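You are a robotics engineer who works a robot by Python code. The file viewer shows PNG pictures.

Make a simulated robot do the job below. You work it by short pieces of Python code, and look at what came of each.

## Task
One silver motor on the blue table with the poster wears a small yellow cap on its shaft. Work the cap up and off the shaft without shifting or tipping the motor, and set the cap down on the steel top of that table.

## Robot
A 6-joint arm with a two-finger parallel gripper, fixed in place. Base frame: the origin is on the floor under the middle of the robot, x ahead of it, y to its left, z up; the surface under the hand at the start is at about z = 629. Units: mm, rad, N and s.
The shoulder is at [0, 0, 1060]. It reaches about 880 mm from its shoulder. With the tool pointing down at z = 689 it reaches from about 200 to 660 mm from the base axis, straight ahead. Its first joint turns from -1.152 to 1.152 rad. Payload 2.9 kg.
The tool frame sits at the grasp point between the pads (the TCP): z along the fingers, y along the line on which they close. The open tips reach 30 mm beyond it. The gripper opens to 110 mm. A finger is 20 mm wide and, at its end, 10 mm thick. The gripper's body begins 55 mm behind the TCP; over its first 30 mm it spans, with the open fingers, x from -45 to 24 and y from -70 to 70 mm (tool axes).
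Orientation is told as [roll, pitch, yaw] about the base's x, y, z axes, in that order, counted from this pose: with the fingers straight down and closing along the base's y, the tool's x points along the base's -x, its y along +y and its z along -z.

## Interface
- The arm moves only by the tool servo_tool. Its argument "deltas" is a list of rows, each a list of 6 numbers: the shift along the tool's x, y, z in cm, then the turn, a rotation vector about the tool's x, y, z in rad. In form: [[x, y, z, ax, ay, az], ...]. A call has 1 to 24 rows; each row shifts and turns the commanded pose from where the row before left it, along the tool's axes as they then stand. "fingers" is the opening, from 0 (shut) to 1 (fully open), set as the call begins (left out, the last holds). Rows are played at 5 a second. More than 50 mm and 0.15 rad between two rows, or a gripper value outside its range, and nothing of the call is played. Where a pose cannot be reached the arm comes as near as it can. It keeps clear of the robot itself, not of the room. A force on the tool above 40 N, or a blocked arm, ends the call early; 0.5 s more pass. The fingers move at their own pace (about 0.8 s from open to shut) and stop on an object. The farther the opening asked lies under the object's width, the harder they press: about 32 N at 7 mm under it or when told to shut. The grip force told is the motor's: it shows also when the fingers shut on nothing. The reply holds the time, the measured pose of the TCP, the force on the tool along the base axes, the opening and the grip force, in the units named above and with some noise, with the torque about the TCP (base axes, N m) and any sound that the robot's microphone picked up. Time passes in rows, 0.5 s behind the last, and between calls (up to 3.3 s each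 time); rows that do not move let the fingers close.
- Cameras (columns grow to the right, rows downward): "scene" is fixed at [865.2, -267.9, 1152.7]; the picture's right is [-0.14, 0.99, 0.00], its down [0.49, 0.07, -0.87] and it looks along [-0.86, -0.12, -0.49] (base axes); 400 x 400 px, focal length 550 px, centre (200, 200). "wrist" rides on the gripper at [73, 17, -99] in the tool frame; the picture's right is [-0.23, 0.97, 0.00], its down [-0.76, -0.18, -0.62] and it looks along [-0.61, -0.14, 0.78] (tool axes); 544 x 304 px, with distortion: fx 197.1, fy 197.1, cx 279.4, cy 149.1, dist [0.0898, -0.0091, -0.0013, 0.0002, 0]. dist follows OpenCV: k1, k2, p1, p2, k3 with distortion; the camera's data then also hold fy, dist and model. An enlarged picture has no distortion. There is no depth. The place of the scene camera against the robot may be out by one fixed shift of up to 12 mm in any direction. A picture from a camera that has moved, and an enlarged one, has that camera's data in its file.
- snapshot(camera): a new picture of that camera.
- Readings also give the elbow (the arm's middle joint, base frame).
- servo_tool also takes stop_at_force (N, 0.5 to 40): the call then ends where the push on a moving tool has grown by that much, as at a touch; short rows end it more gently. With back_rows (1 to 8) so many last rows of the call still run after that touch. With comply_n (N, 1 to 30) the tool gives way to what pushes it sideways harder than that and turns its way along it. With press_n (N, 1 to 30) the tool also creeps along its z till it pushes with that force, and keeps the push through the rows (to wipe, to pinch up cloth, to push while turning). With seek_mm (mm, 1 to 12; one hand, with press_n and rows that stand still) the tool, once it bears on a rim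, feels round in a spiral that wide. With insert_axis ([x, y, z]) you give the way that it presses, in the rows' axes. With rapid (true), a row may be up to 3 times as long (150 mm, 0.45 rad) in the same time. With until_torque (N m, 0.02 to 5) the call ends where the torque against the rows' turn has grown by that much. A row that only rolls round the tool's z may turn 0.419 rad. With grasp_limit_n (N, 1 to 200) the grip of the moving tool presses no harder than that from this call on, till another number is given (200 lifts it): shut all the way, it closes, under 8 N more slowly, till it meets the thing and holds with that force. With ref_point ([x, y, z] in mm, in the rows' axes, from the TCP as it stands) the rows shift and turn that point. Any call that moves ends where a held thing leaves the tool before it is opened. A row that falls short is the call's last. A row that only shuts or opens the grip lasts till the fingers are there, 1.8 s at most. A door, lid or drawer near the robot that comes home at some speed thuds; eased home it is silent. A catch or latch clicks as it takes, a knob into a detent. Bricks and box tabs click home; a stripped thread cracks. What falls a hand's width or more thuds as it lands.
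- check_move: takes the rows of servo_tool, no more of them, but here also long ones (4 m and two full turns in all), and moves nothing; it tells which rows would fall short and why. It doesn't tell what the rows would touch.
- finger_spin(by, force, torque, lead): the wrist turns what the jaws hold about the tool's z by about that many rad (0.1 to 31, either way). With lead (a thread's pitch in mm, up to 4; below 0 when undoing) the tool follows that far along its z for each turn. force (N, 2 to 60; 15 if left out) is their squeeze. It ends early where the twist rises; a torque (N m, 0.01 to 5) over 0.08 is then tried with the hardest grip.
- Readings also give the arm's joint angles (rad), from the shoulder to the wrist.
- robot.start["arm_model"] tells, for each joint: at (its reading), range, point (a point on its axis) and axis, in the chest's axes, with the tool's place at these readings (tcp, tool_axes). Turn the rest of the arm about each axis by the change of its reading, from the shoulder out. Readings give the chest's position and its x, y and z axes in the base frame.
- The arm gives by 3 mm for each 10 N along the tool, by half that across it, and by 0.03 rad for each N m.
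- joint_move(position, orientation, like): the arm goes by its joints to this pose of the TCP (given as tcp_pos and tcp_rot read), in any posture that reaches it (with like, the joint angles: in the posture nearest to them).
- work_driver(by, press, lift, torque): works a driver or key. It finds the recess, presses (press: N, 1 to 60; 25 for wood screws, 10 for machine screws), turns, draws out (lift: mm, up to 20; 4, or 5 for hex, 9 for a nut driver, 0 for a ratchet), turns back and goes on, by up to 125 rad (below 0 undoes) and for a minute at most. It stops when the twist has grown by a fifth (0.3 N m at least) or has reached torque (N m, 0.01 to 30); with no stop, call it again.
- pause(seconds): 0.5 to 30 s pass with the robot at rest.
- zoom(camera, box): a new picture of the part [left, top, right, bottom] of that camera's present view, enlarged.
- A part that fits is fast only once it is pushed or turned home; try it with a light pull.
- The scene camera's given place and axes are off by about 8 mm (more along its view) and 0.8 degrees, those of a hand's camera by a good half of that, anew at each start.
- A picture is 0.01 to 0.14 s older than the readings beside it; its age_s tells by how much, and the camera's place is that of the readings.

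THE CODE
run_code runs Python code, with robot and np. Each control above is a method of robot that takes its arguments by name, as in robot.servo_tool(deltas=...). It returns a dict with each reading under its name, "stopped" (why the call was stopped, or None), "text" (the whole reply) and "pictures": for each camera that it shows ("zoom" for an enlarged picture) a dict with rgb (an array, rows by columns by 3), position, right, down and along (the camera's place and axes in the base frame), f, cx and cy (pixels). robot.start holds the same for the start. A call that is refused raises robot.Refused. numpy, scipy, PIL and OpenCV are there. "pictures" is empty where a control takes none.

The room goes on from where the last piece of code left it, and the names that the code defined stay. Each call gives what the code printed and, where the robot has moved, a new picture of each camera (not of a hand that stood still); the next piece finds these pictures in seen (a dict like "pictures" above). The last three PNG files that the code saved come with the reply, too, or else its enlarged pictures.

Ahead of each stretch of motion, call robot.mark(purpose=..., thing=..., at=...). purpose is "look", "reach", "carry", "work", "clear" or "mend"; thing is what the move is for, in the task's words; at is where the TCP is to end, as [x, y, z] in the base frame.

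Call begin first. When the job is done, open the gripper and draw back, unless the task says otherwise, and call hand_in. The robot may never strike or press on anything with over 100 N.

Request:
begin()

```text
The code runs in /workdir/runs/start0.
time: 0.0
tcp_pos: [240.4, -301.6, 899.9]
tcp_rot: [0.0, 0.0, 0.001]
contact_force: [-0.2, -0.1, 0.6]
ft_torque: [-0.02, -0.02, 0.0]
grip_width: 109.9
finger_force: 0.1
joint angles: [0.901, 0.532, 0.0, 2.112, 0.0, 0.497, -0.901]
elbow: [130.3, -164.7, 1360.8]
chest position: [0.0, 0.1, 1059.8]
chest axes: [[1.0, 0.0, 0.0], [0.0, 1.0, 0.0], [0.0, 0.0, 1.0]]
at 0 s; pictures: scene, wrist
```

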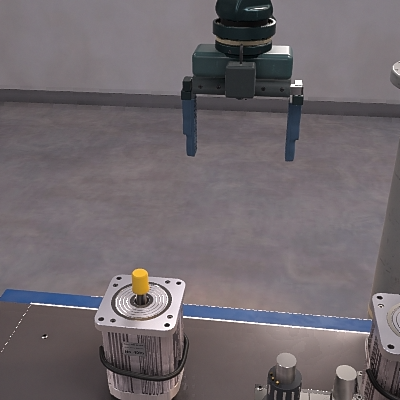

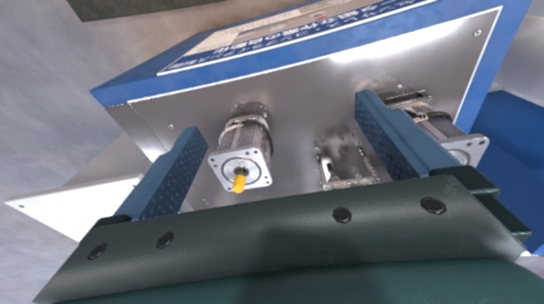

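```python
import json
s=robot.start
for k,v in s.items():
    if k not in('pictures','text'): print(k,v)
for c,p in s['pictures'].items():
    print(c,{k:v for k,v in p.items() if k!='rgb'})
z1=robot.zoom(camera='scene',box=[80,250,210,380])
z2=robot.zoom(camera='wrist',box=[190,110,290,210])
for z in(z1,z2):
    print({k:(v if k!='rgb' else v.shape) for k,v in z['pictures']['zoom'].items()})
```

```text
stopped None
time 0.0
tcp_pos [240.4, -301.6, 899.9]
tcp_rot [0.0, 0.0, 0.001]
contact_force [-0.2, -0.1, 0.6]
ft_torque [-0.02, -0.02, 0.0]
grip_width 109.9
finger_force 0.1
joint angles [0.901, 0.532, 0.0, 2.112, 0.0, 0.497, -0.901]
elbow [130.3, -164.7, 1360.8]
chest position [0.0, 0.1, 1059.8]
chest axes [[1.0, 0.0, 0.0], [0.0, 1.0, 0.0], [0.0, 0.0, 1.0]]
arm_model {'at': [0.89989, 0.53215, 0.0, 2.11167, 0.0, 0.49759, -0.89989], 'range': [[-1.11701, 1.11701], [-1.46608, 2.05949], [0.0, 0.0], [0.03491, 2.56563], [-1.46608, 1.46608], [-2.00713, 2.00713], [-3.00197, 3.00197]], 'point': [[0.0, 0.0, -119.0], [0.0, 0.0, 0.0], [34.8, -43.8, 94.9], [131.4, -165.6, 301.6], [222.2, -279.9, 93.9], [240.1, -302.6, 40.7], [240.2, -302.6, -25.3]], 'axis': [[0.0, 0.0, -1.0], [0.7833, 0.6216, 0.0], [0.0, 0.0, 0.0], [0.7833, 0.6216, 0.0], [-0.5462, 0.6883, -0.4774], [0.7833, 0.6217, 0.0], [0.0001, -0.0001, -1.0]], 'slides': [False, False, False, False, False, False, False], 'tcp': [240.2, -302.6, -160.3], 'tool_axes': [[-1.0, 0.0, -0.0001], [0.0, 1.0, -0.0001], [0.0001, -0.0001, -1.0]]}
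scene {'position': array([ 865.2, -267.9, 1152.7]), 'right': array([-0.1398,  0.9902,  0.    ]), 'down': array([ 0.4878,  0.0689, -0.8702]), 'along': array([-0.8617, -0.1217, -0.4926]), 'f': 549.5, 'cx': 200.0, 'cy': 200.0, 'age_s': 0.107}
wrist {'position': array([ 165.3, -285.1,  998.7]), 'right': array([2.270e-01, 9.738e-01, 9.000e-04]), 'down': array([ 0.7617, -0.1781,  0.6229]), 'along': array([ 0.6068, -0.1408, -0.7823]), 'f': 197.1, 'cx': 279.4, 'cy': 149.1, 'fy': 197.1, 'dist': array([ 0.0898, -0.0091, -0.0013,  0.0002,  0.    ]), 'model': 'radial', 'age_s': 0.119}
{'position': array([ 865.2, -267.9, 1152.7]), 'right': array([-0.1398,  0.9902,  0.    ]), 'down': array([ 0.4878,  0.0689, -0.8702]), 'along': array([-0.8617, -0.1217, -0.4926]), 'f': 1690.8, 'cx': 369.2, 'cy': -153.8, 'age_s': 0.107, 'rgb': (400, 400, 3)}
{'position': array([ 165.3, -285.1,  998.7]), 'right': array([2.270e-01, 9.738e-01, 9.000e-04]), 'down': array([ 0.7617, -0.1781,  0.6229]), 'along': array([ 0.6068, -0.1408, -0.7823]), 'f': 609.3, 'cx': 391.3, 'cy': 120.3, 'age_s': 0.119, 'rgb': (307, 544, 3)}
at 0 s; pictures: 002_zoom.png, 003_zoom.png
```

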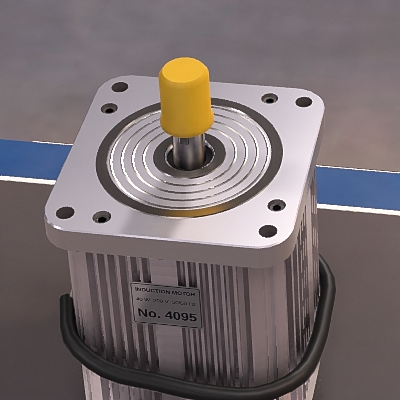

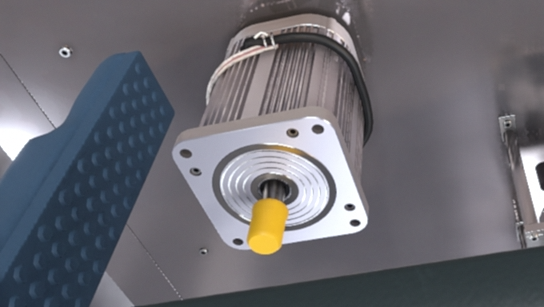

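```python
from PIL import Image
def ray(p,u,v):
    d=p['along']+p['right']*(u-p['cx'])/p['f']+p['down']*(v-p['cy'])/p.get('fy',p['f'])
    return np.array(p['position'],float),d/np.linalg.norm(d)
def tri(rs):
    A=np.zeros((3,3));b=np.zeros(3)
    for o,d in rs:
        M=np.eye(3)-np.outer(d,d);A+=M;b+=M@o
    x=np.linalg.solve(A,b)
    return x,[np.round((np.eye(3)-np.outer(d,d))@(o-x),1) for o,d in rs]
def onz(r,z):
    o,d=r;return o+d*(z-o[2])/d[2]
def proj(p,X):
    v=np.array(X)-p['position'];z=v@p['along']
    return np.array([p['cx']+p['f']*(v@p['right'])/z,p['cy']+p['f']*(v@p['down'])/z])
a=z1['pictures']['zoom'];b=z2['pictures']['zoom']
for n,pa,pb in [('captop',(184,69),(264,243)),('h_near(-x)-y',(119,87),(186,153)),('h -x+y',(304,101),(317,129)),('h+x+y',(267,231),(355,223)),('h+x-y',(65,213),(238,241.5))]:
    print(n,*tri([ray(a,*pa),ray(b,*pb)]))
z3=robot.zoom(camera='scene',box=[107,255,174,322])
z4=robot.zoom(camera='scene',box=[160,30,320,190])
z5=robot.zoom(camera='wrist',box=[90,20,500,250])
```

```text
captop [ 393.15490364 -403.87904482  787.61867398] [array([ 0.2,  2.6, -1.3]), array([-0.2, -2.6,  1.3])]
h_near(-x)-y [ 355.81235955 -441.40699863  747.58472473] [array([ 0.3,  3. , -1.7]), array([-0.3, -3. ,  1.7])]
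h -x+y [ 356.16412263 -367.46485533  747.90513408] [array([ 0.1,  2.4, -0.7]), array([-0.1, -2.4,  0.7])]
h+x+y [ 430.68256579 -367.10165826  749.08705591] [array([ 0.1,  2.1, -0.6]), array([-0.1, -2.1,  0.6])]
h+x-y [ 429.90270928 -440.67414113  748.79030452] [array([ 0.3,  3.2, -1.7]), array([-0.3, -3.2,  1.7])]
at 0 s; pictures: 004_zoom.png, 005_zoom.png, 006_zoom.png
```

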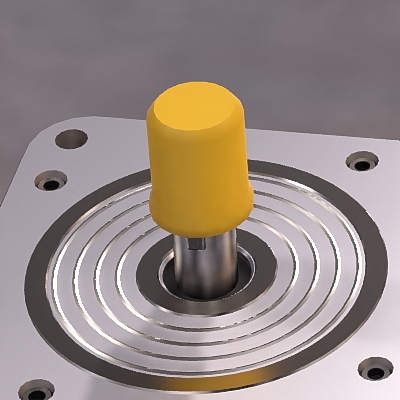

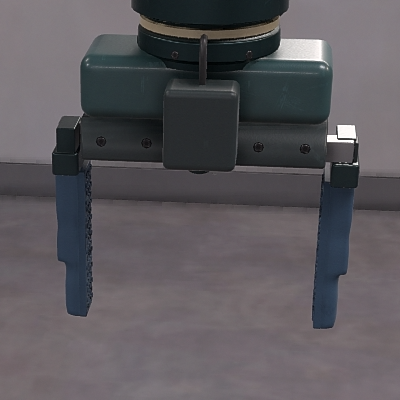

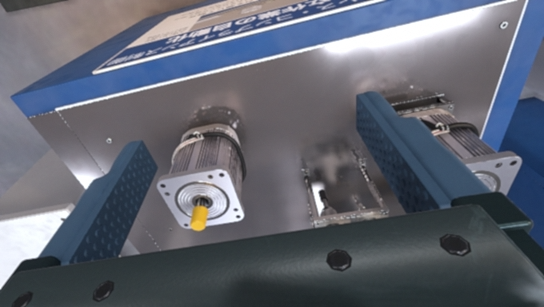

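```python
import cv2
def projd(p,X):
    v=np.array(X,float)-p['position'];z=v@p['along']
    x=(v@p['right'])/z;y=(v@p['down'])/z
    if 'dist' in p:
        k1,k2,p1,p2,k3=p['dist'];r2=x*x+y*y;g=1+k1*r2+k2*r2**2+k3*r2**3
        x,y=x*g+2*p1*x*y+p2*(r2+2*x*x),y*g+p1*(r2+2*y*y)+2*p2*x*y
    return np.stack([p['cx']+p['f']*x,p['cy']+p.get('fy',p['f'])*y],-1)
def ortho(p,z,x0=200,x1=750,y0=-750,y1=50):
    xs=np.arange(x1,x0,-1.);ys=np.arange(y1,y0,-1.)
    X,Y=np.meshgrid(xs,ys,indexing='ij')
    uv=projd(p,np.stack([X,Y,np.full_like(X,z)],-1)).astype(np.float32)
    im=cv2.remap(np.ascontiguousarray(p['rgb']),uv[...,0],uv[...,1],cv2.INTER_CUBIC)
    for x in range(x0,x1,100):
        cv2.line(im,(0,x1-x),(im.shape[1],x1-x),(0,255,0),1);cv2.putText(im,str(x),(2,x1-x-2),0,.4,(255,255,0))
    for y in range(-700,y1,100):
        cv2.line(im,(y1-y,0),(y1-y,im.shape[0]),(0,255,0),1);cv2.putText(im,str(y),(y1-y+2,12),0,.4,(255,255,0))
    return im
Image.fromarray(ortho(s['pictures']['wrist'],629)).save('ow.png')
Image.fromarray(ortho(s['pictures']['scene'],629)).save('os.png')
c=z4['pictures']['zoom']
for y in(-65,-55,55,65):
    print(y,[proj(c,[240.4+dx,-301.6+y,869.9]).round(1) for dx in(-10,10)])
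z6=robot.zoom(camera='scene',box=[240,240,400,400])
Image.fromarray(z6['pictures']['zoom']['rgb']).save('z6.png')
```

```text
-65 [array([ 82.3, 286.6]), array([ 76.2, 302.8])]
-55 [array([101.8, 287.7]), array([ 96.2, 303.9])]
55 [array([320.7, 300.2]), array([320.6, 317.1])]
65 [array([341. , 301.4]), array([341.5, 318.3])]
at 0 s; pictures: ow.png, os.png, z6.png
```

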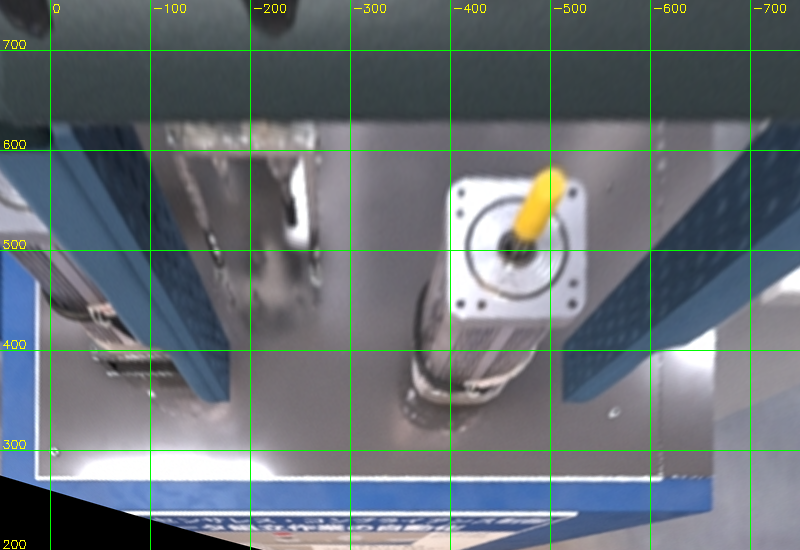

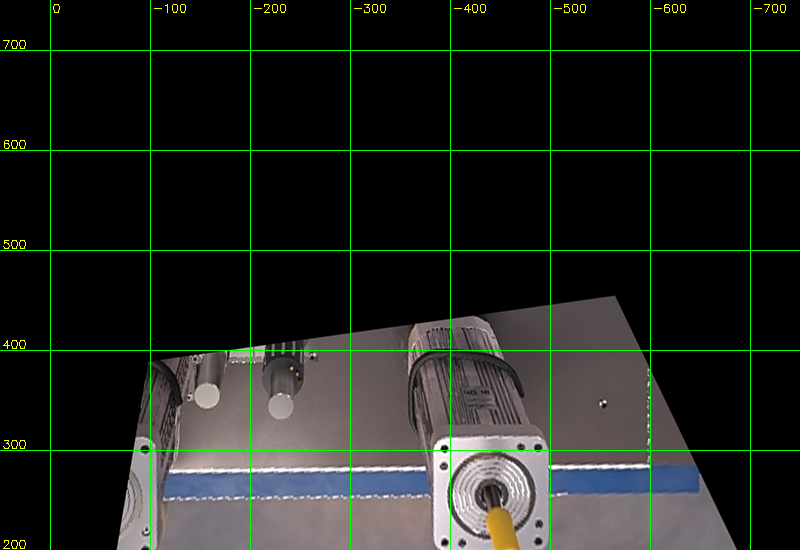

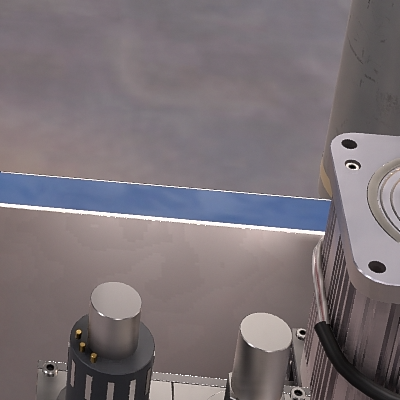

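```python
from scipy.spatial.transform import Rotation as Rot
R0=np.diag([-1.,1,-1])
def Rof(rpy): return Rot.from_euler('xyz',rpy).as_matrix()@R0
def rows_for(p0,rpy0,poses):
    p=np.array(p0,float);R=Rof(rpy0);out=[]
    for q,rpy in poses:
        q=np.array(q,float);Rn=Rof(rpy)
        out.append(list(R.T@(q-p)/10)+list(Rot.from_matrix(R.T@Rn).as_rotvec()))
        p,R=q,Rn
    return [[float(v) for v in r] for r in out]
def ease(n): 
    t=np.arange(1,n+1)/n;return t*t*(3-2*t)
def show(r):
    print({k:r[k] for k in r if k not in('pictures','text','chest position','chest axes','elbow')})
p0=np.array(s['tcp_pos']);p1=np.array([392,-405.5,840.])
poses=[]
for e in ease(10):
    c_=np.array([p1[0]-15,p1[1]+10,895.])
    poses.append(((1-e)**2*p0+2*e*(1-e)*c_+e*e*p1,[0,0,0]))
rows=rows_for(p0,[0,0,0],poses)
print(robot.check_move(deltas=rows)['text'])
robot.mark(purpose='reach',thing='yellow cap',at=[392,-405.5,799])
r=robot.servo_tool(deltas=rows,fingers=0.4)
show(r)
za=robot.zoom(camera='scene',box=[90,210,190,310]);zb=robot.zoom(camera='wrist',box=[190,70,370,170])
```

```text
every row is in reach
{'stopped': None, 'time': 2.4, 'tcp_pos': [392.9, -407.0, 840.1], 'tcp_rot': [0.0, 0.0, 0.001], 'contact_force': [0.0, 1.2, -0.1], 'ft_torque': [-0.03, -0.01, -0.02], 'grip_width': 44.7, 'finger_force': 0.0, 'joint angles': [0.803, 0.983, 0.0, 1.365, 0.0, 0.794, -0.803], "joints allow a turn about the tool's z of": [3.665, -2.094]}
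at 2 s; pictures: scene, wrist, 010_zoom.png, 011_zoom.png
```

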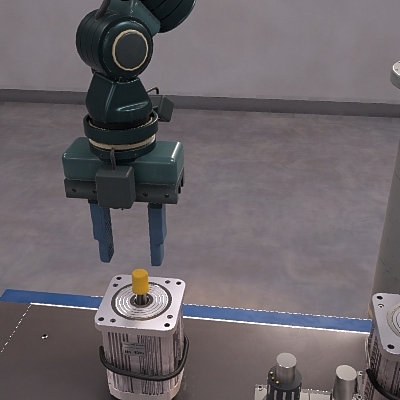

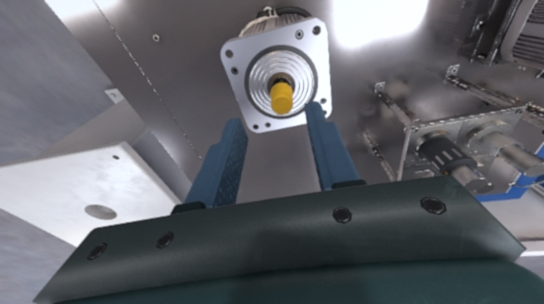

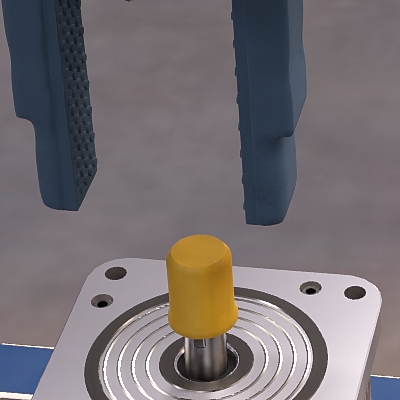

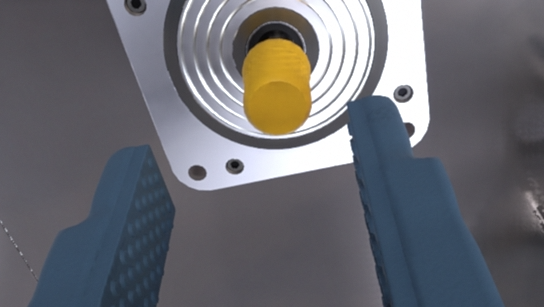

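```python
W1=seen['wrist'];S1=seen['scene']
A=za['pictures']['zoom'];B=zb['pictures']['zoom']
print(tri([ray(b,264,243),ray(B,277,107)]),tri([ray(A,199,251),ray(B,277,107)]))
T=np.array(r['tcp_pos'])
for y in(-22.35,22.35):
    print(y,[(proj(A,T+[dx,y,-30]).round(1),proj(B,T+[dx,y,-30]).round(1)) for dx in(-10,10)])
zc=robot.zoom(camera='wrist',box=[170,10,390,135]);C=zc['pictures']['zoom']
def big(p,name,k=2): Image.fromarray(p['rgb']).resize((p['rgb'].shape[1]*k,p['rgb'].shape[0]*k),Image.BICUBIC).save(name)
big(C,'c.png');big(B,'b.png');big(A,'a.png')
print({k:v for k,v in B.items() if k!='rgb'});print({k:v for k,v in C.items() if k!='rgb'})
```

```text
(array([ 387.89820065, -403.71515076,  793.57086451]), [array([-0.1, -0.1, -0. ]), array([0.1, 0.1, 0. ])]) (array([ 391.86177499, -403.16635885,  784.76773196]), [array([-0.2,  1.3, -0.2]), array([ 0.2, -1.3,  0.2])])
-22.35 [(array([103.6, 148.3]), array([168.9, 141.3])), (array([ 83.2, 190.4]), array([194.1, 207.4]))]
22.35 [(array([263.1, 161.3]), array([353.3, 102.2])), (array([247.3, 204.2]), array([364.8, 174.1]))]
{'position': array([ 318.3, -389.5,  939.4]), 'right': array([0.2268, 0.9739, 0.0017]), 'down': array([ 0.7624, -0.1787,  0.622 ]), 'along': array([ 0.606 , -0.1398, -0.783 ]), 'f': 606.3, 'cx': 270.2, 'cy': 241.2, 'age_s': 0.095}
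{'position': array([ 318.3, -389.5,  939.4]), 'right': array([0.2268, 0.9739, 0.0017]), 'down': array([ 0.7624, -0.1787,  0.622 ]), 'along': array([ 0.606 , -0.1398, -0.783 ]), 'f': 500.1, 'cx': 270.6, 'cy': 340.2, 'age_s': 0.095}
at 2 s; pictures: c.png, b.png, a.png
```

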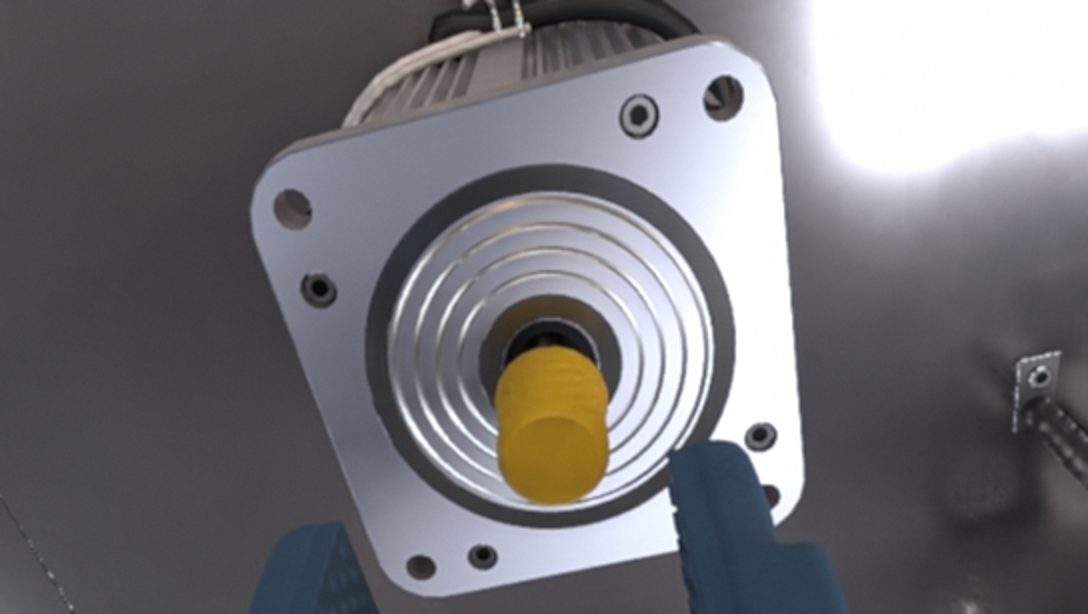

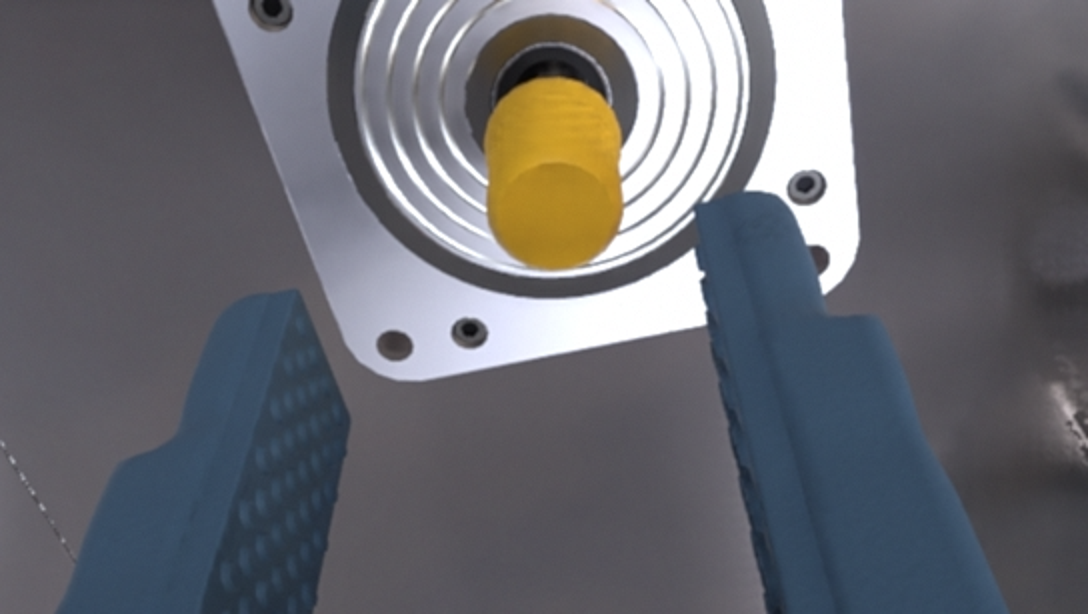

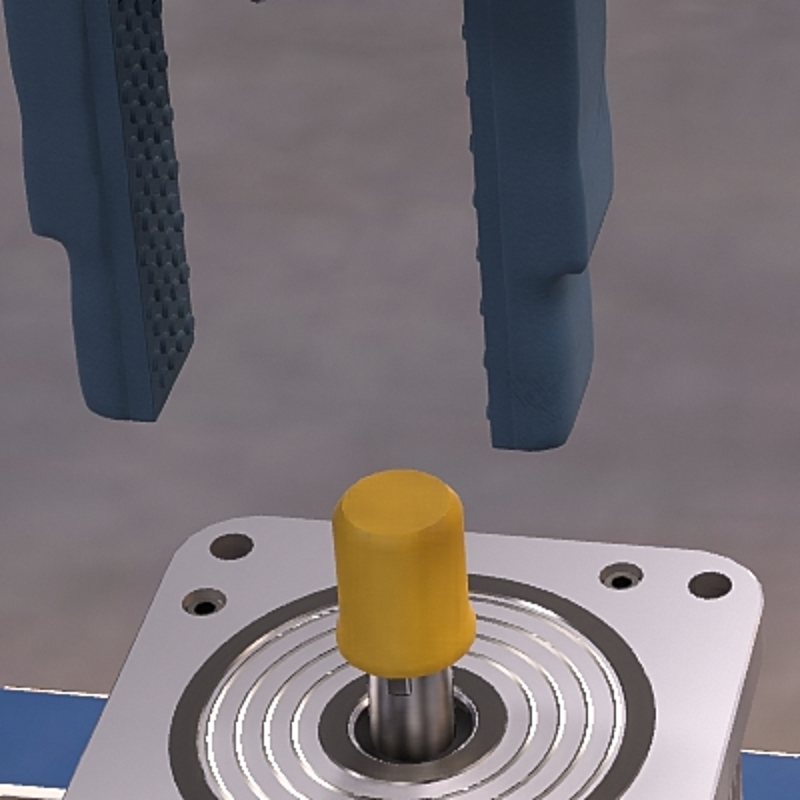

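```python
from scipy.optimize import least_squares
def adj(p,d):
    R=Rot.from_rotvec(d[3:]).as_matrix();q=dict(p)
    q['position']=p['position']+d[:3]
    for k in('right','down','along'):q[k]=R@p[k]
    return q
T0=np.array(s['tcp_pos']);T1=np.array(r['tcp_pos'])
def res(x):
    ds,dw=x[:6],x[6:12];mx,my,zf,yaw,h,zc_,fw,fl,fg=x[12:21];scr=x[21:24]
    Rm=Rot.from_euler('z',yaw).as_matrix()
    H=lambda i,j:np.array([mx,my,zf])+Rm@[i*h,j*h,0]
    cap=[mx,my,zc_]
    F1=lambda i,j:T1+[i*fw,j*(22.35+fg),-fl]
    F0=lambda i,j:T0+[i*fw,j*(55+fg),-fl]
    obs=[(a,ds,cap,(184,69)),(a,ds,H(-1,-1),(119,87)),(a,ds,H(-1,1),(304,101)),(a,ds,H(1,1),(267,231)),(a,ds,H(1,-1),(65,213)),
     (b,dw,cap,(264,243)),(b,dw,H(-1,-1),(186,153)),(b,dw,H(-1,1),(317,129)),(b,dw,H(1,1),(355,223)),(b,dw,H(1,-1),(238,241.5)),
     (C,dw,cap,(276,230)),(C,dw,H(-1,-1),(146.5,104.5)),(C,dw,H(-1,1),(361.5,49)),(C,dw,H(1,-1),(210.5,283.5)),
     (A,ds,cap,(198.5,251.5)),(A,ds,H(-1,-1),(115.5,273)),(A,ds,H(-1,1),(355,292)),
     (A,ds,F1(1,-1),(77.5,210.5)),(A,ds,F1(-1,-1),(97,170)),(A,ds,F1(1,1),(246,223.5)),
     (B,dw,F1(-1,-1),(149.5,144.5)),(B,dw,F1(1,-1),(175.5,210)),(B,dw,F1(-1,1),(347.5,102)),
     (c,ds,F0(1,-1),(85,316)),(c,ds,F0(1,1),(313,328)),(b,dw,scr,(66,52))]
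    out=[(proj(adj(p,d),X)-uv)/1.5 for p,d,X,uv in obs]
    out.append((projd(adj(W1,dw),scr)-(156.5,37.5))/.7)
    out.append((projd(adj(S1,ds),scr)-(44.5,336.5))/.7)
    out+= [ds[:3]/8,ds[3:]/.012,dw[:3]/3,dw[3:]/.007,[(fw-10)/.5,(fl-30)/.5,fg/1]]
    return np.concatenate(out)
x0=np.r_[np.zeros(12),393,-404,748,0,37,788,10,30,0,340,-560,629]
sol=least_squares(res,x0);x=sol.x
np.set_printoptions(suppress=True,precision=3)
print(x);print(sol.fun.round(1));print(np.sqrt(np.diag(np.linalg.inv(sol.jac.T@sol.jac))))
ds,dw=x[:6],x[6:12]
Z3=adj(z3['pictures']['zoom'],ds)
for z in range(756,792,4):print(z,proj(Z3,[x[12],x[13],z]).round(0),proj(Z3,[x[12]+9.2,x[13]+2.6,z]).round(0))
```

```text
[   5.02     0.3      6.279   -0.008    0.003   -0.01     2.324    2.09
   -3.66     0.004   -0.001    0.     390.355 -400.988  751.257   -0.005
   36.808  790.258    9.752   29.923    1.     338.515 -555.688  629.892]
[-0.6  0.7  0.2 -0.1 -0.3  0.3  0.9 -0.2  0.1 -0.2 -0.2  0.5 -0.1 -0.1
  0.8 -0.2  0.1 -0.2 -0.2 -0.1  0.2 -0.2  0.  -0.1 -0.   0.3 -0.2 -0.2
 -0.2 -0.3 -0.2 -0.  -0.2 -0.1 -0.3  0.3 -0.5 -0.1  0.4 -0.2 -0.1 -0.1
  0.4  0.2 -0.4  0.   1.3  0.4 -0.1 -0.3 -0.4 -0.4  0.2  0.4  0.1 -0.1
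  0.6  0.   0.8 -0.6  0.3 -0.8  0.8  0.7 -1.2  0.5 -0.1  0.  -0.5 -0.2
  1. ]
[1.771 2.909 3.321 0.004 0.005 0.004 0.496 0.466 1.02  0.004 0.004 0.002
 0.367 0.282 0.761 0.004 0.182 0.691 0.2   0.493 0.182 0.966 1.474 2.069]
756 [205. 251.] [208. 283.]
760 [204. 234.] [207. 266.]
764 [203. 218.] [205. 250.]
768 [201. 201.] [204. 233.]
772 [200. 184.] [203. 216.]
776 [199. 167.] [201. 199.]
780 [198. 150.] [200. 182.]
784 [196. 133.] [199. 164.]
788 [195. 116.] [198. 147.]
at 2 s; pictures: none, as the robot has not moved
```

```python
G=np.array([390.4,-401.0,802.5])
poses=[]
for e in ease(6):
    exy=min(1,e*1.8)
    poses.append((T1+(G-T1)*[exy,exy,e],[0,0,0]))
robot.mark(purpose='reach',thing='yellow cap',at=G.tolist())
r=robot.servo_tool(deltas=rows_for(T1,[0,0,0],poses),fingers=0.28)
show(r)
za=robot.zoom(camera='scene',box=[100,235,180,315]);zb=robot.zoom(camera='wrist',box=[220,85,340,155])
```

```text
{'stopped': None, 'time': 3.9, 'tcp_pos': [390.1, -400.4, 803.3], 'tcp_rot': [0.002, 0.0, 0.001], 'contact_force': [-0.5, -0.9, 0.9], 'ft_torque': [-0.05, 0.0, 0.02], 'grip_width': 30.3, 'finger_force': 0.0, 'joint angles': [0.799, 1.042, 0.0, 1.384, 0.0, 0.717, -0.799], "joints allow a turn about the tool's z of": [3.665, -2.094]}
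at 4 s; pictures: scene, wrist, 015_zoom.png, 016_zoom.png
```

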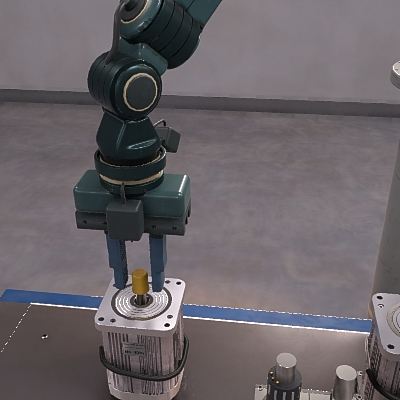

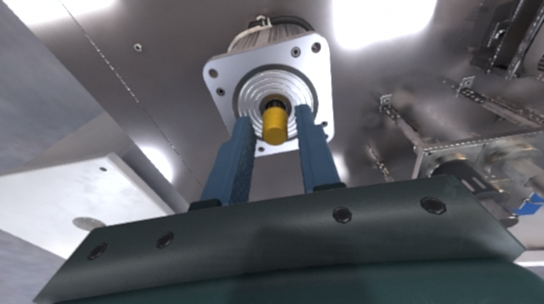

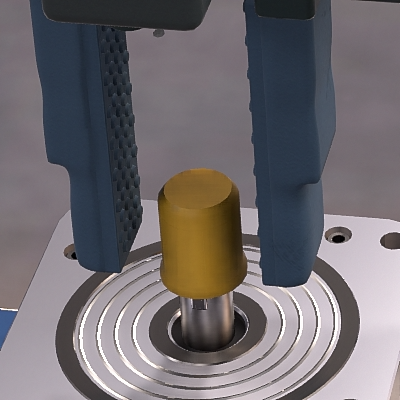

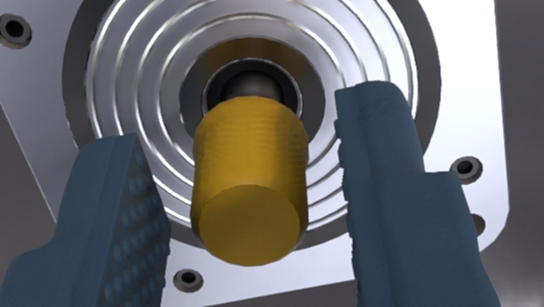

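```python
Zpre=za['pictures']['zoom'];Wpre=zb['pictures']['zoom']
print(tri([ray(adj(Zpre,ds),198,189),ray(adj(Wpre,dw),250,225)]))
print(tri([ray(adj(Zpre,ds),142,218),ray(adj(Wpre,dw),136,132)]))
robot.mark(purpose='reach',thing='yellow cap',at=G.tolist())
r=robot.servo_tool(deltas=[[0]*6],fingers=0,grasp_limit_n=20)
show(r)
za=robot.zoom(camera='scene',box=[100,235,180,315]);zb=robot.zoom(camera='wrist',box=[220,85,340,155])
```

```text
(array([ 391.283, -400.406,  790.932]), [array([ 0. , -0.3,  0.1]), array([-0. ,  0.3, -0.1])])
(array([ 380.99 , -417.027,  773.561]), [array([ 0. , -0.2,  0.1]), array([-0. ,  0.2, -0.1])])
{'stopped': None, 'time': 4.9, 'tcp_pos': [390.3, -400.8, 803.3], 'tcp_rot': [0.002, 0.0, 0.003], 'contact_force': [-0.3, 1.0, 0.2], 'mean force': [-0.07, 0.31, 0.14], 'ft_torque': [0.02, 0.03, 0.01], 'grip_width': 18.5, 'finger_force': 17.3, 'joint angles': [0.799, 1.042, 0.0, 1.381, -0.002, 0.721, -0.801], "joints allow a turn about the tool's z of": [3.665, -2.094], 'heard': 'pop'}
at 5 s; pictures: scene, wrist, 019_zoom.png, 020_zoom.png
```

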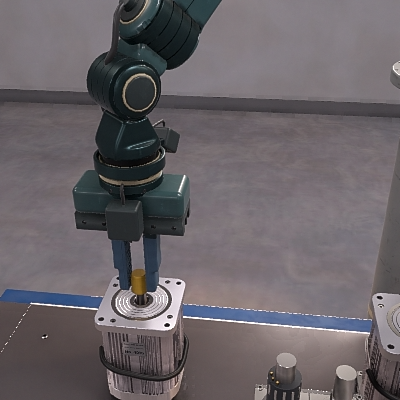

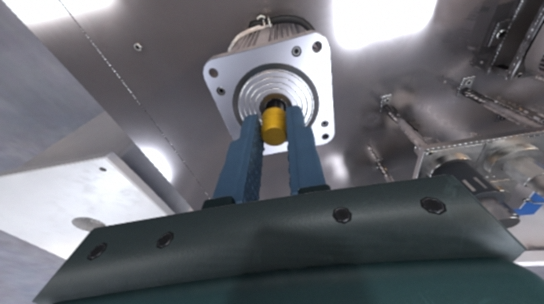

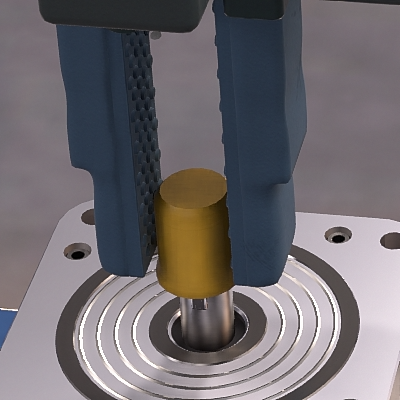

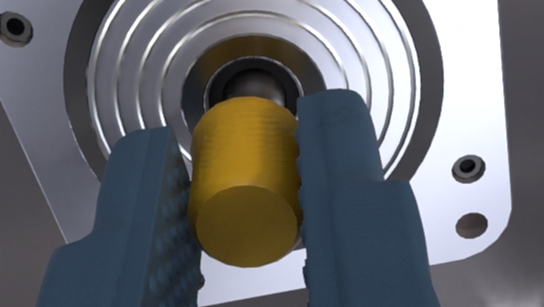

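```python
T2=np.array(r['tcp_pos'])
robot.mark(purpose='work',thing='yellow cap',at=(T2+[0,0,32]).tolist())
r=robot.servo_tool(deltas=[[0,0,-d/10,0,0,0] for d in(1,2,3,4,4,4.5,4.5,4.5,4.5)],stop_at_force=10)
show(r);print(r['text'])
za=robot.zoom(camera='scene',box=[90,215,190,315]);zb=robot.zoom(camera='wrist',box=[220,85,340,155])
```

```text
{'stopped': None, 'time': 7.1, 'tcp_pos': [388.6, -400.9, 834.0], 'tcp_rot': [0.002, 0.0, 0.003], 'contact_force': [-0.4, 0.2, 0.5], 'ft_torque': [0.0, 0.02, 0.01], 'grip_width': 18.5, 'finger_force': 17.1, 'joint angles': [0.801, 0.981, 0.0, 1.396, -0.002, 0.766, -0.801], "joints allow a turn about the tool's z of": [3.665, -2.094]}
time: 7.1
tcp_pos: [388.6, -400.9, 834.0]
tcp_rot: [0.002, 0.0, 0.003]
contact_force: [-0.4, 0.2, 0.5]
ft_torque: [0.0, 0.02, 0.01]
grip_width: 18.5
finger_force: 17.1
joint angles: [0.801, 0.981, 0.0, 1.396, -0.002, 0.766, -0.801]
elbow: [223.4, -228.7, 1241.5]
joints allow a turn about the tool's z of: [3.665, -2.094]
chest position: [0.0, 0.1, 1059.8]
chest axes: [[1.0, 0.0, 0.0], [0.0, 1.0, 0.0], [0.0, 0.0, 1.0]]
at 7 s; pictures: scene, wrist, 023_zoom.png, 024_zoom.png
```

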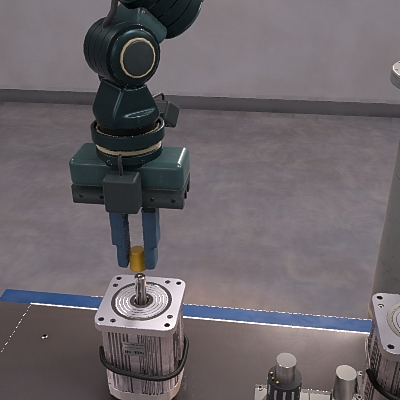

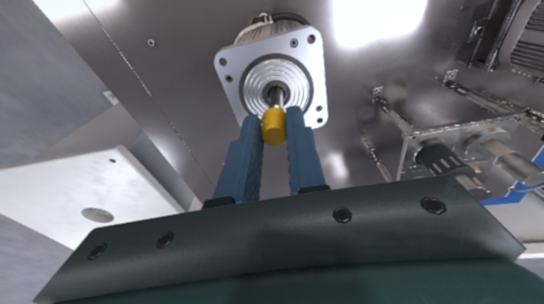

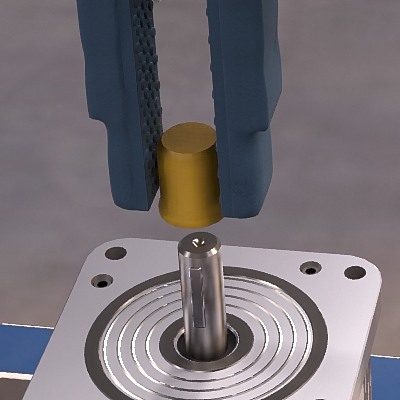

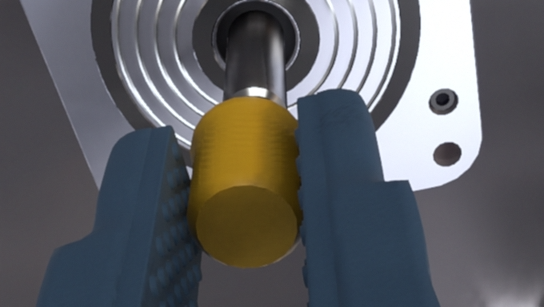

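```python
Wn=adj(seen['wrist'],dw);Sn=adj(seen['scene'],ds)
def rayd(p,u,v):
    K=np.array([[p['f'],0,p['cx']],[0,p['fy'],p['cy']],[0,0,1]])
    xy=cv2.undistortPoints(np.array([[[u,v]]],float),K,np.array(p['dist']))[0,0]
    d=p['along']+p['right']*xy[0]+p['down']*xy[1];return p['position'],d/np.linalg.norm(d)
print('foot',tri([rayd(Wn,378,91),ray(Sn,260,388)]))
print('plate corner',[onz(rayd(Wn,408,133),z) for z in(680,700,720,740)])
P=np.array([325,-262,630.])
im=seen['wrist']['rgb'].copy();im2=seen['scene']['rgb'].copy()
for I,p in((im,Wn),(im2,Sn)):
    pts=projd(p,[P+[20*np.cos(t),20*np.sin(t),0] for t in np.linspace(0,6.28,30)])
    cv2.polylines(I,[pts.round().astype(np.int32)],True,(0,255,0))
big({'rgb':im},'w.png');big({'rgb':im2},'s.png')
```

```text
foot (array([ 444.783, -270.621,  682.858]), [array([ 2.6, -9.6, -2.5]), array([-2.6,  9.6,  2.5])])
plate corner [array([ 525.409, -233.321,  680.   ]), array([ 508.759, -245.188,  700.   ]), array([ 492.11 , -257.055,  720.   ]), array([ 475.46 , -268.923,  740.   ])]
at 7 s; pictures: w.png, s.png
```

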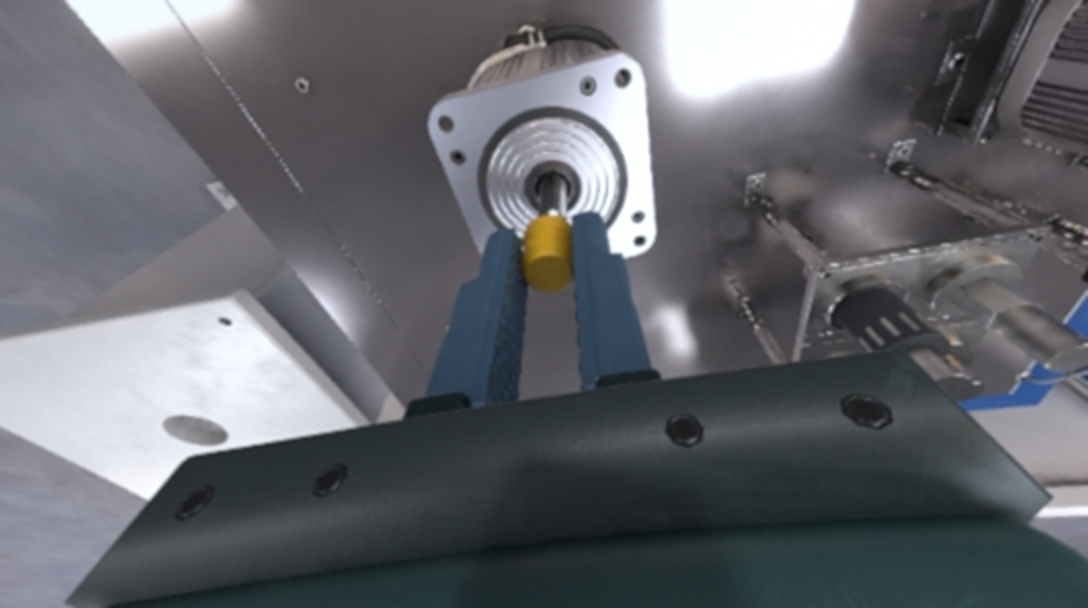

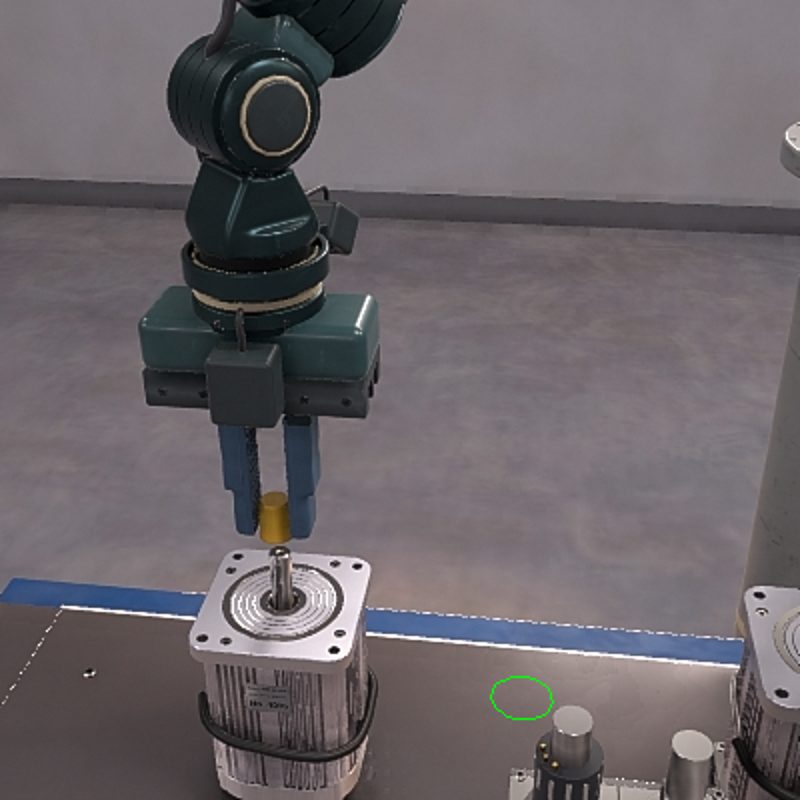

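```python
T3=np.array(r['tcp_pos']);E=np.array([340,-263,673.])
c1=T3+[-15,55,22];c2=np.array([340,-258,850.])
poses=[((1-e)**3*T3+3*e*(1-e)**2*c1+3*e*e*(1-e)*c2+e**3*E,[0,0,0]) for e in ease(13)]
for p,_ in poses:print(p.round(0))
rows=rows_for(T3,r['tcp_rot'],poses)
ck=robot.check_move(deltas=rows+[[0,0,1.4,0,0,0]])['text'];print(ck)
if 'every row is in reach' in ck:
    robot.mark(purpose='carry',thing='yellow cap',at=[340,-263,665])
    r=robot.servo_tool(deltas=rows);show(r)
    if not r['stopped']:
        r=robot.servo_tool(deltas=[[0,0,.2,0,0,0]]*2+[[0,0,.1,0,0,0]]*9,stop_at_force=3);show(r)
za=robot.zoom(camera='scene',box=[220,300,300,380]);zb=robot.zoom(camera='wrist',box=[220,85,340,155])
```

```text
[ 388. -398.  835.]
[ 386. -390.  838.]
[ 382. -377.  841.]
[ 376. -360.  843.]
[ 370. -340.  841.]
[ 362. -319.  834.]
[ 355. -300.  820.]
[ 349. -284.  798.]
[ 345. -272.  768.]
[ 342. -266.  736.]
[ 340. -263.  705.]
[ 340. -263.  682.]
[ 340. -263.  673.]
every row is in reach
{'stopped': None, 'time': 10.2, 'tcp_pos': [341.8, -263.3, 673.6], 'tcp_rot': [0.002, 0.0, 0.003], 'contact_force': [0.5, -0.6, 0.5], 'ft_torque': [0.03, 0.02, -0.02], 'grip_width': 18.5, 'finger_force': 17.3, 'joint angles': [0.656, 1.169, 0.0, 1.798, -0.002, 0.175, -0.656], "joints allow a turn about the tool's z of": [3.665, -2.269]}
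{'stopped': "stopped in row 9: the force on the tool changed by as much as was asked; the commanded pose now lies on the row's line, as far along as the tool got", 'time': 12.6, 'tcp_pos': [340.7, -262.3, 664.6], 'tcp_rot': [0.002, 0.0, 0.003], 'contact_force': [0.4, -0.2, 0.6], 'ft_torque': [0.0, 0.0, 0.03], 'grip_width': 18.5, 'finger_force': 17.4, 'joint angles': [0.658, 1.189, 0.0, 1.792, -0.002, 0.162, -0.658], "joints allow a turn about the tool's z of": [3.665, -2.269], 'stopped in row 9': "the force on the tool changed by as much as was asked; the commanded pose now lies on the row's line, as far along as the tool got"}
at 13 s; pictures: scene, wrist, 029_zoom.png, 030_zoom.png
```

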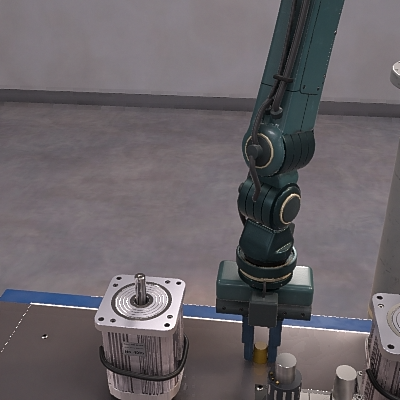

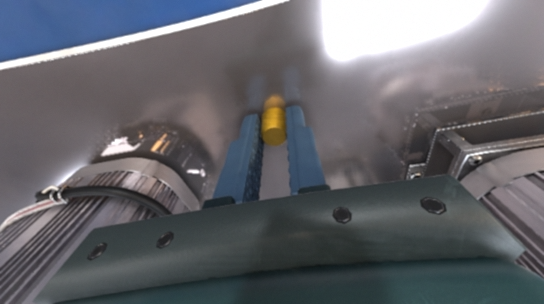

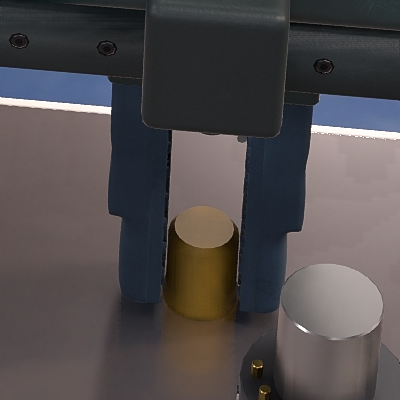

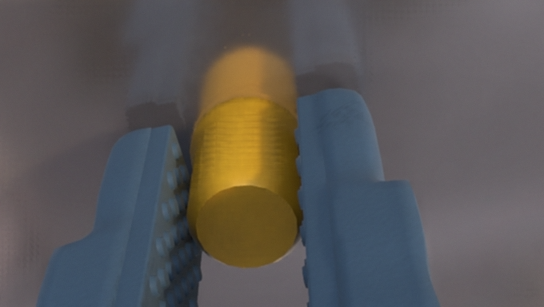

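```python
T4=np.array(r['tcp_pos']);U=T4+[0,0,160]
robot.mark(purpose='clear',thing='yellow cap',at=U.tolist())
rows=[[0]*6]*3+rows_for(T4,r['tcp_rot'],[(T4+(U-T4)*e,r['tcp_rot']) for e in ease(8)])
r=robot.servo_tool(deltas=[[0]*6],fingers=0.38);show(r)
if r['grip_width']>30:
    r=robot.servo_tool(deltas=rows[3:]);show(r)
za=robot.zoom(camera='scene',box=[220,300,300,380]);zb=robot.zoom(camera='scene',box=[80,250,210,380])
g=lambda im:cv2.cvtColor(np.ascontiguousarray(im),cv2.COLOR_RGB2GRAY).astype(np.float32)[170:390,40:330]
print(cv2.phaseCorrelate(g(a['rgb']),g(zb['pictures']['zoom']['rgb'])))
```

```text
{'stopped': None, 'time': 13.3, 'tcp_pos': [340.6, -262.3, 664.5], 'tcp_rot': [0.002, 0.0, 0.003], 'contact_force': [-0.1, -1.0, -0.4], 'mean force': [-0.13, -0.39, 0.03], 'ft_torque': [-0.02, 0.03, 0.02], 'grip_width': 42.0, 'finger_force': 0.1, 'joint angles': [0.658, 1.189, 0.0, 1.792, -0.002, 0.162, -0.658], "joints allow a turn about the tool's z of": [3.665, -2.269]}
{'stopped': None, 'time': 15.4, 'tcp_pos': [340.4, -262.9, 822.3], 'tcp_rot': [0.002, 0.0, 0.003], 'contact_force': [-0.7, 0.5, 0.4], 'ft_torque': [0.02, 0.01, 0.03], 'grip_width': 42.0, 'finger_force': 0.1, 'joint angles': [0.66, 0.785, 0.0, 1.951, -0.002, 0.407, -0.66], "joints allow a turn about the tool's z of": [3.665, -2.269]}
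((0.0024087648593820177, 0.4701861740765878), 0.9855280217206036)
at 15 s; pictures: scene, wrist, 034_zoom.png, 035_zoom.png
```

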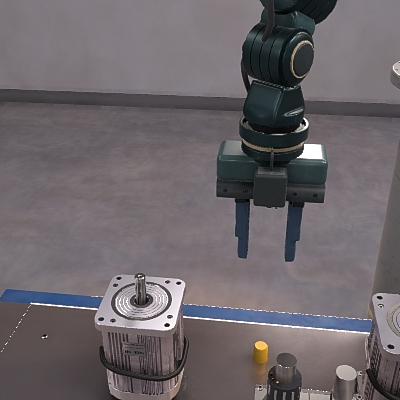

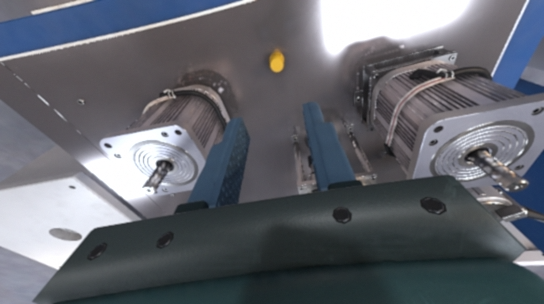

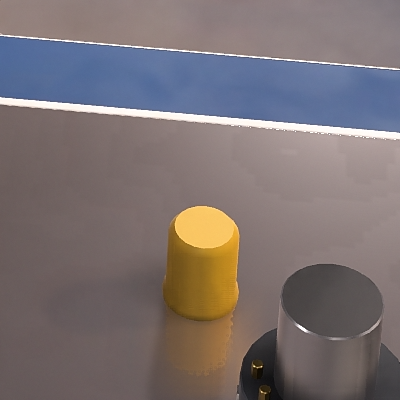

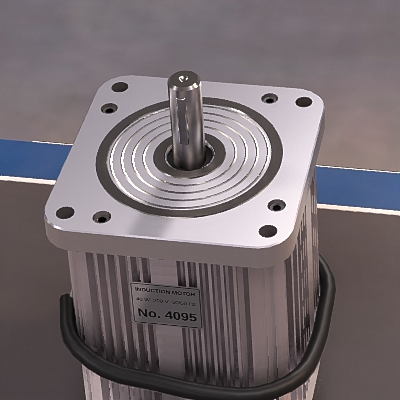

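Request:
hand_in()

```text
Handed in.
```

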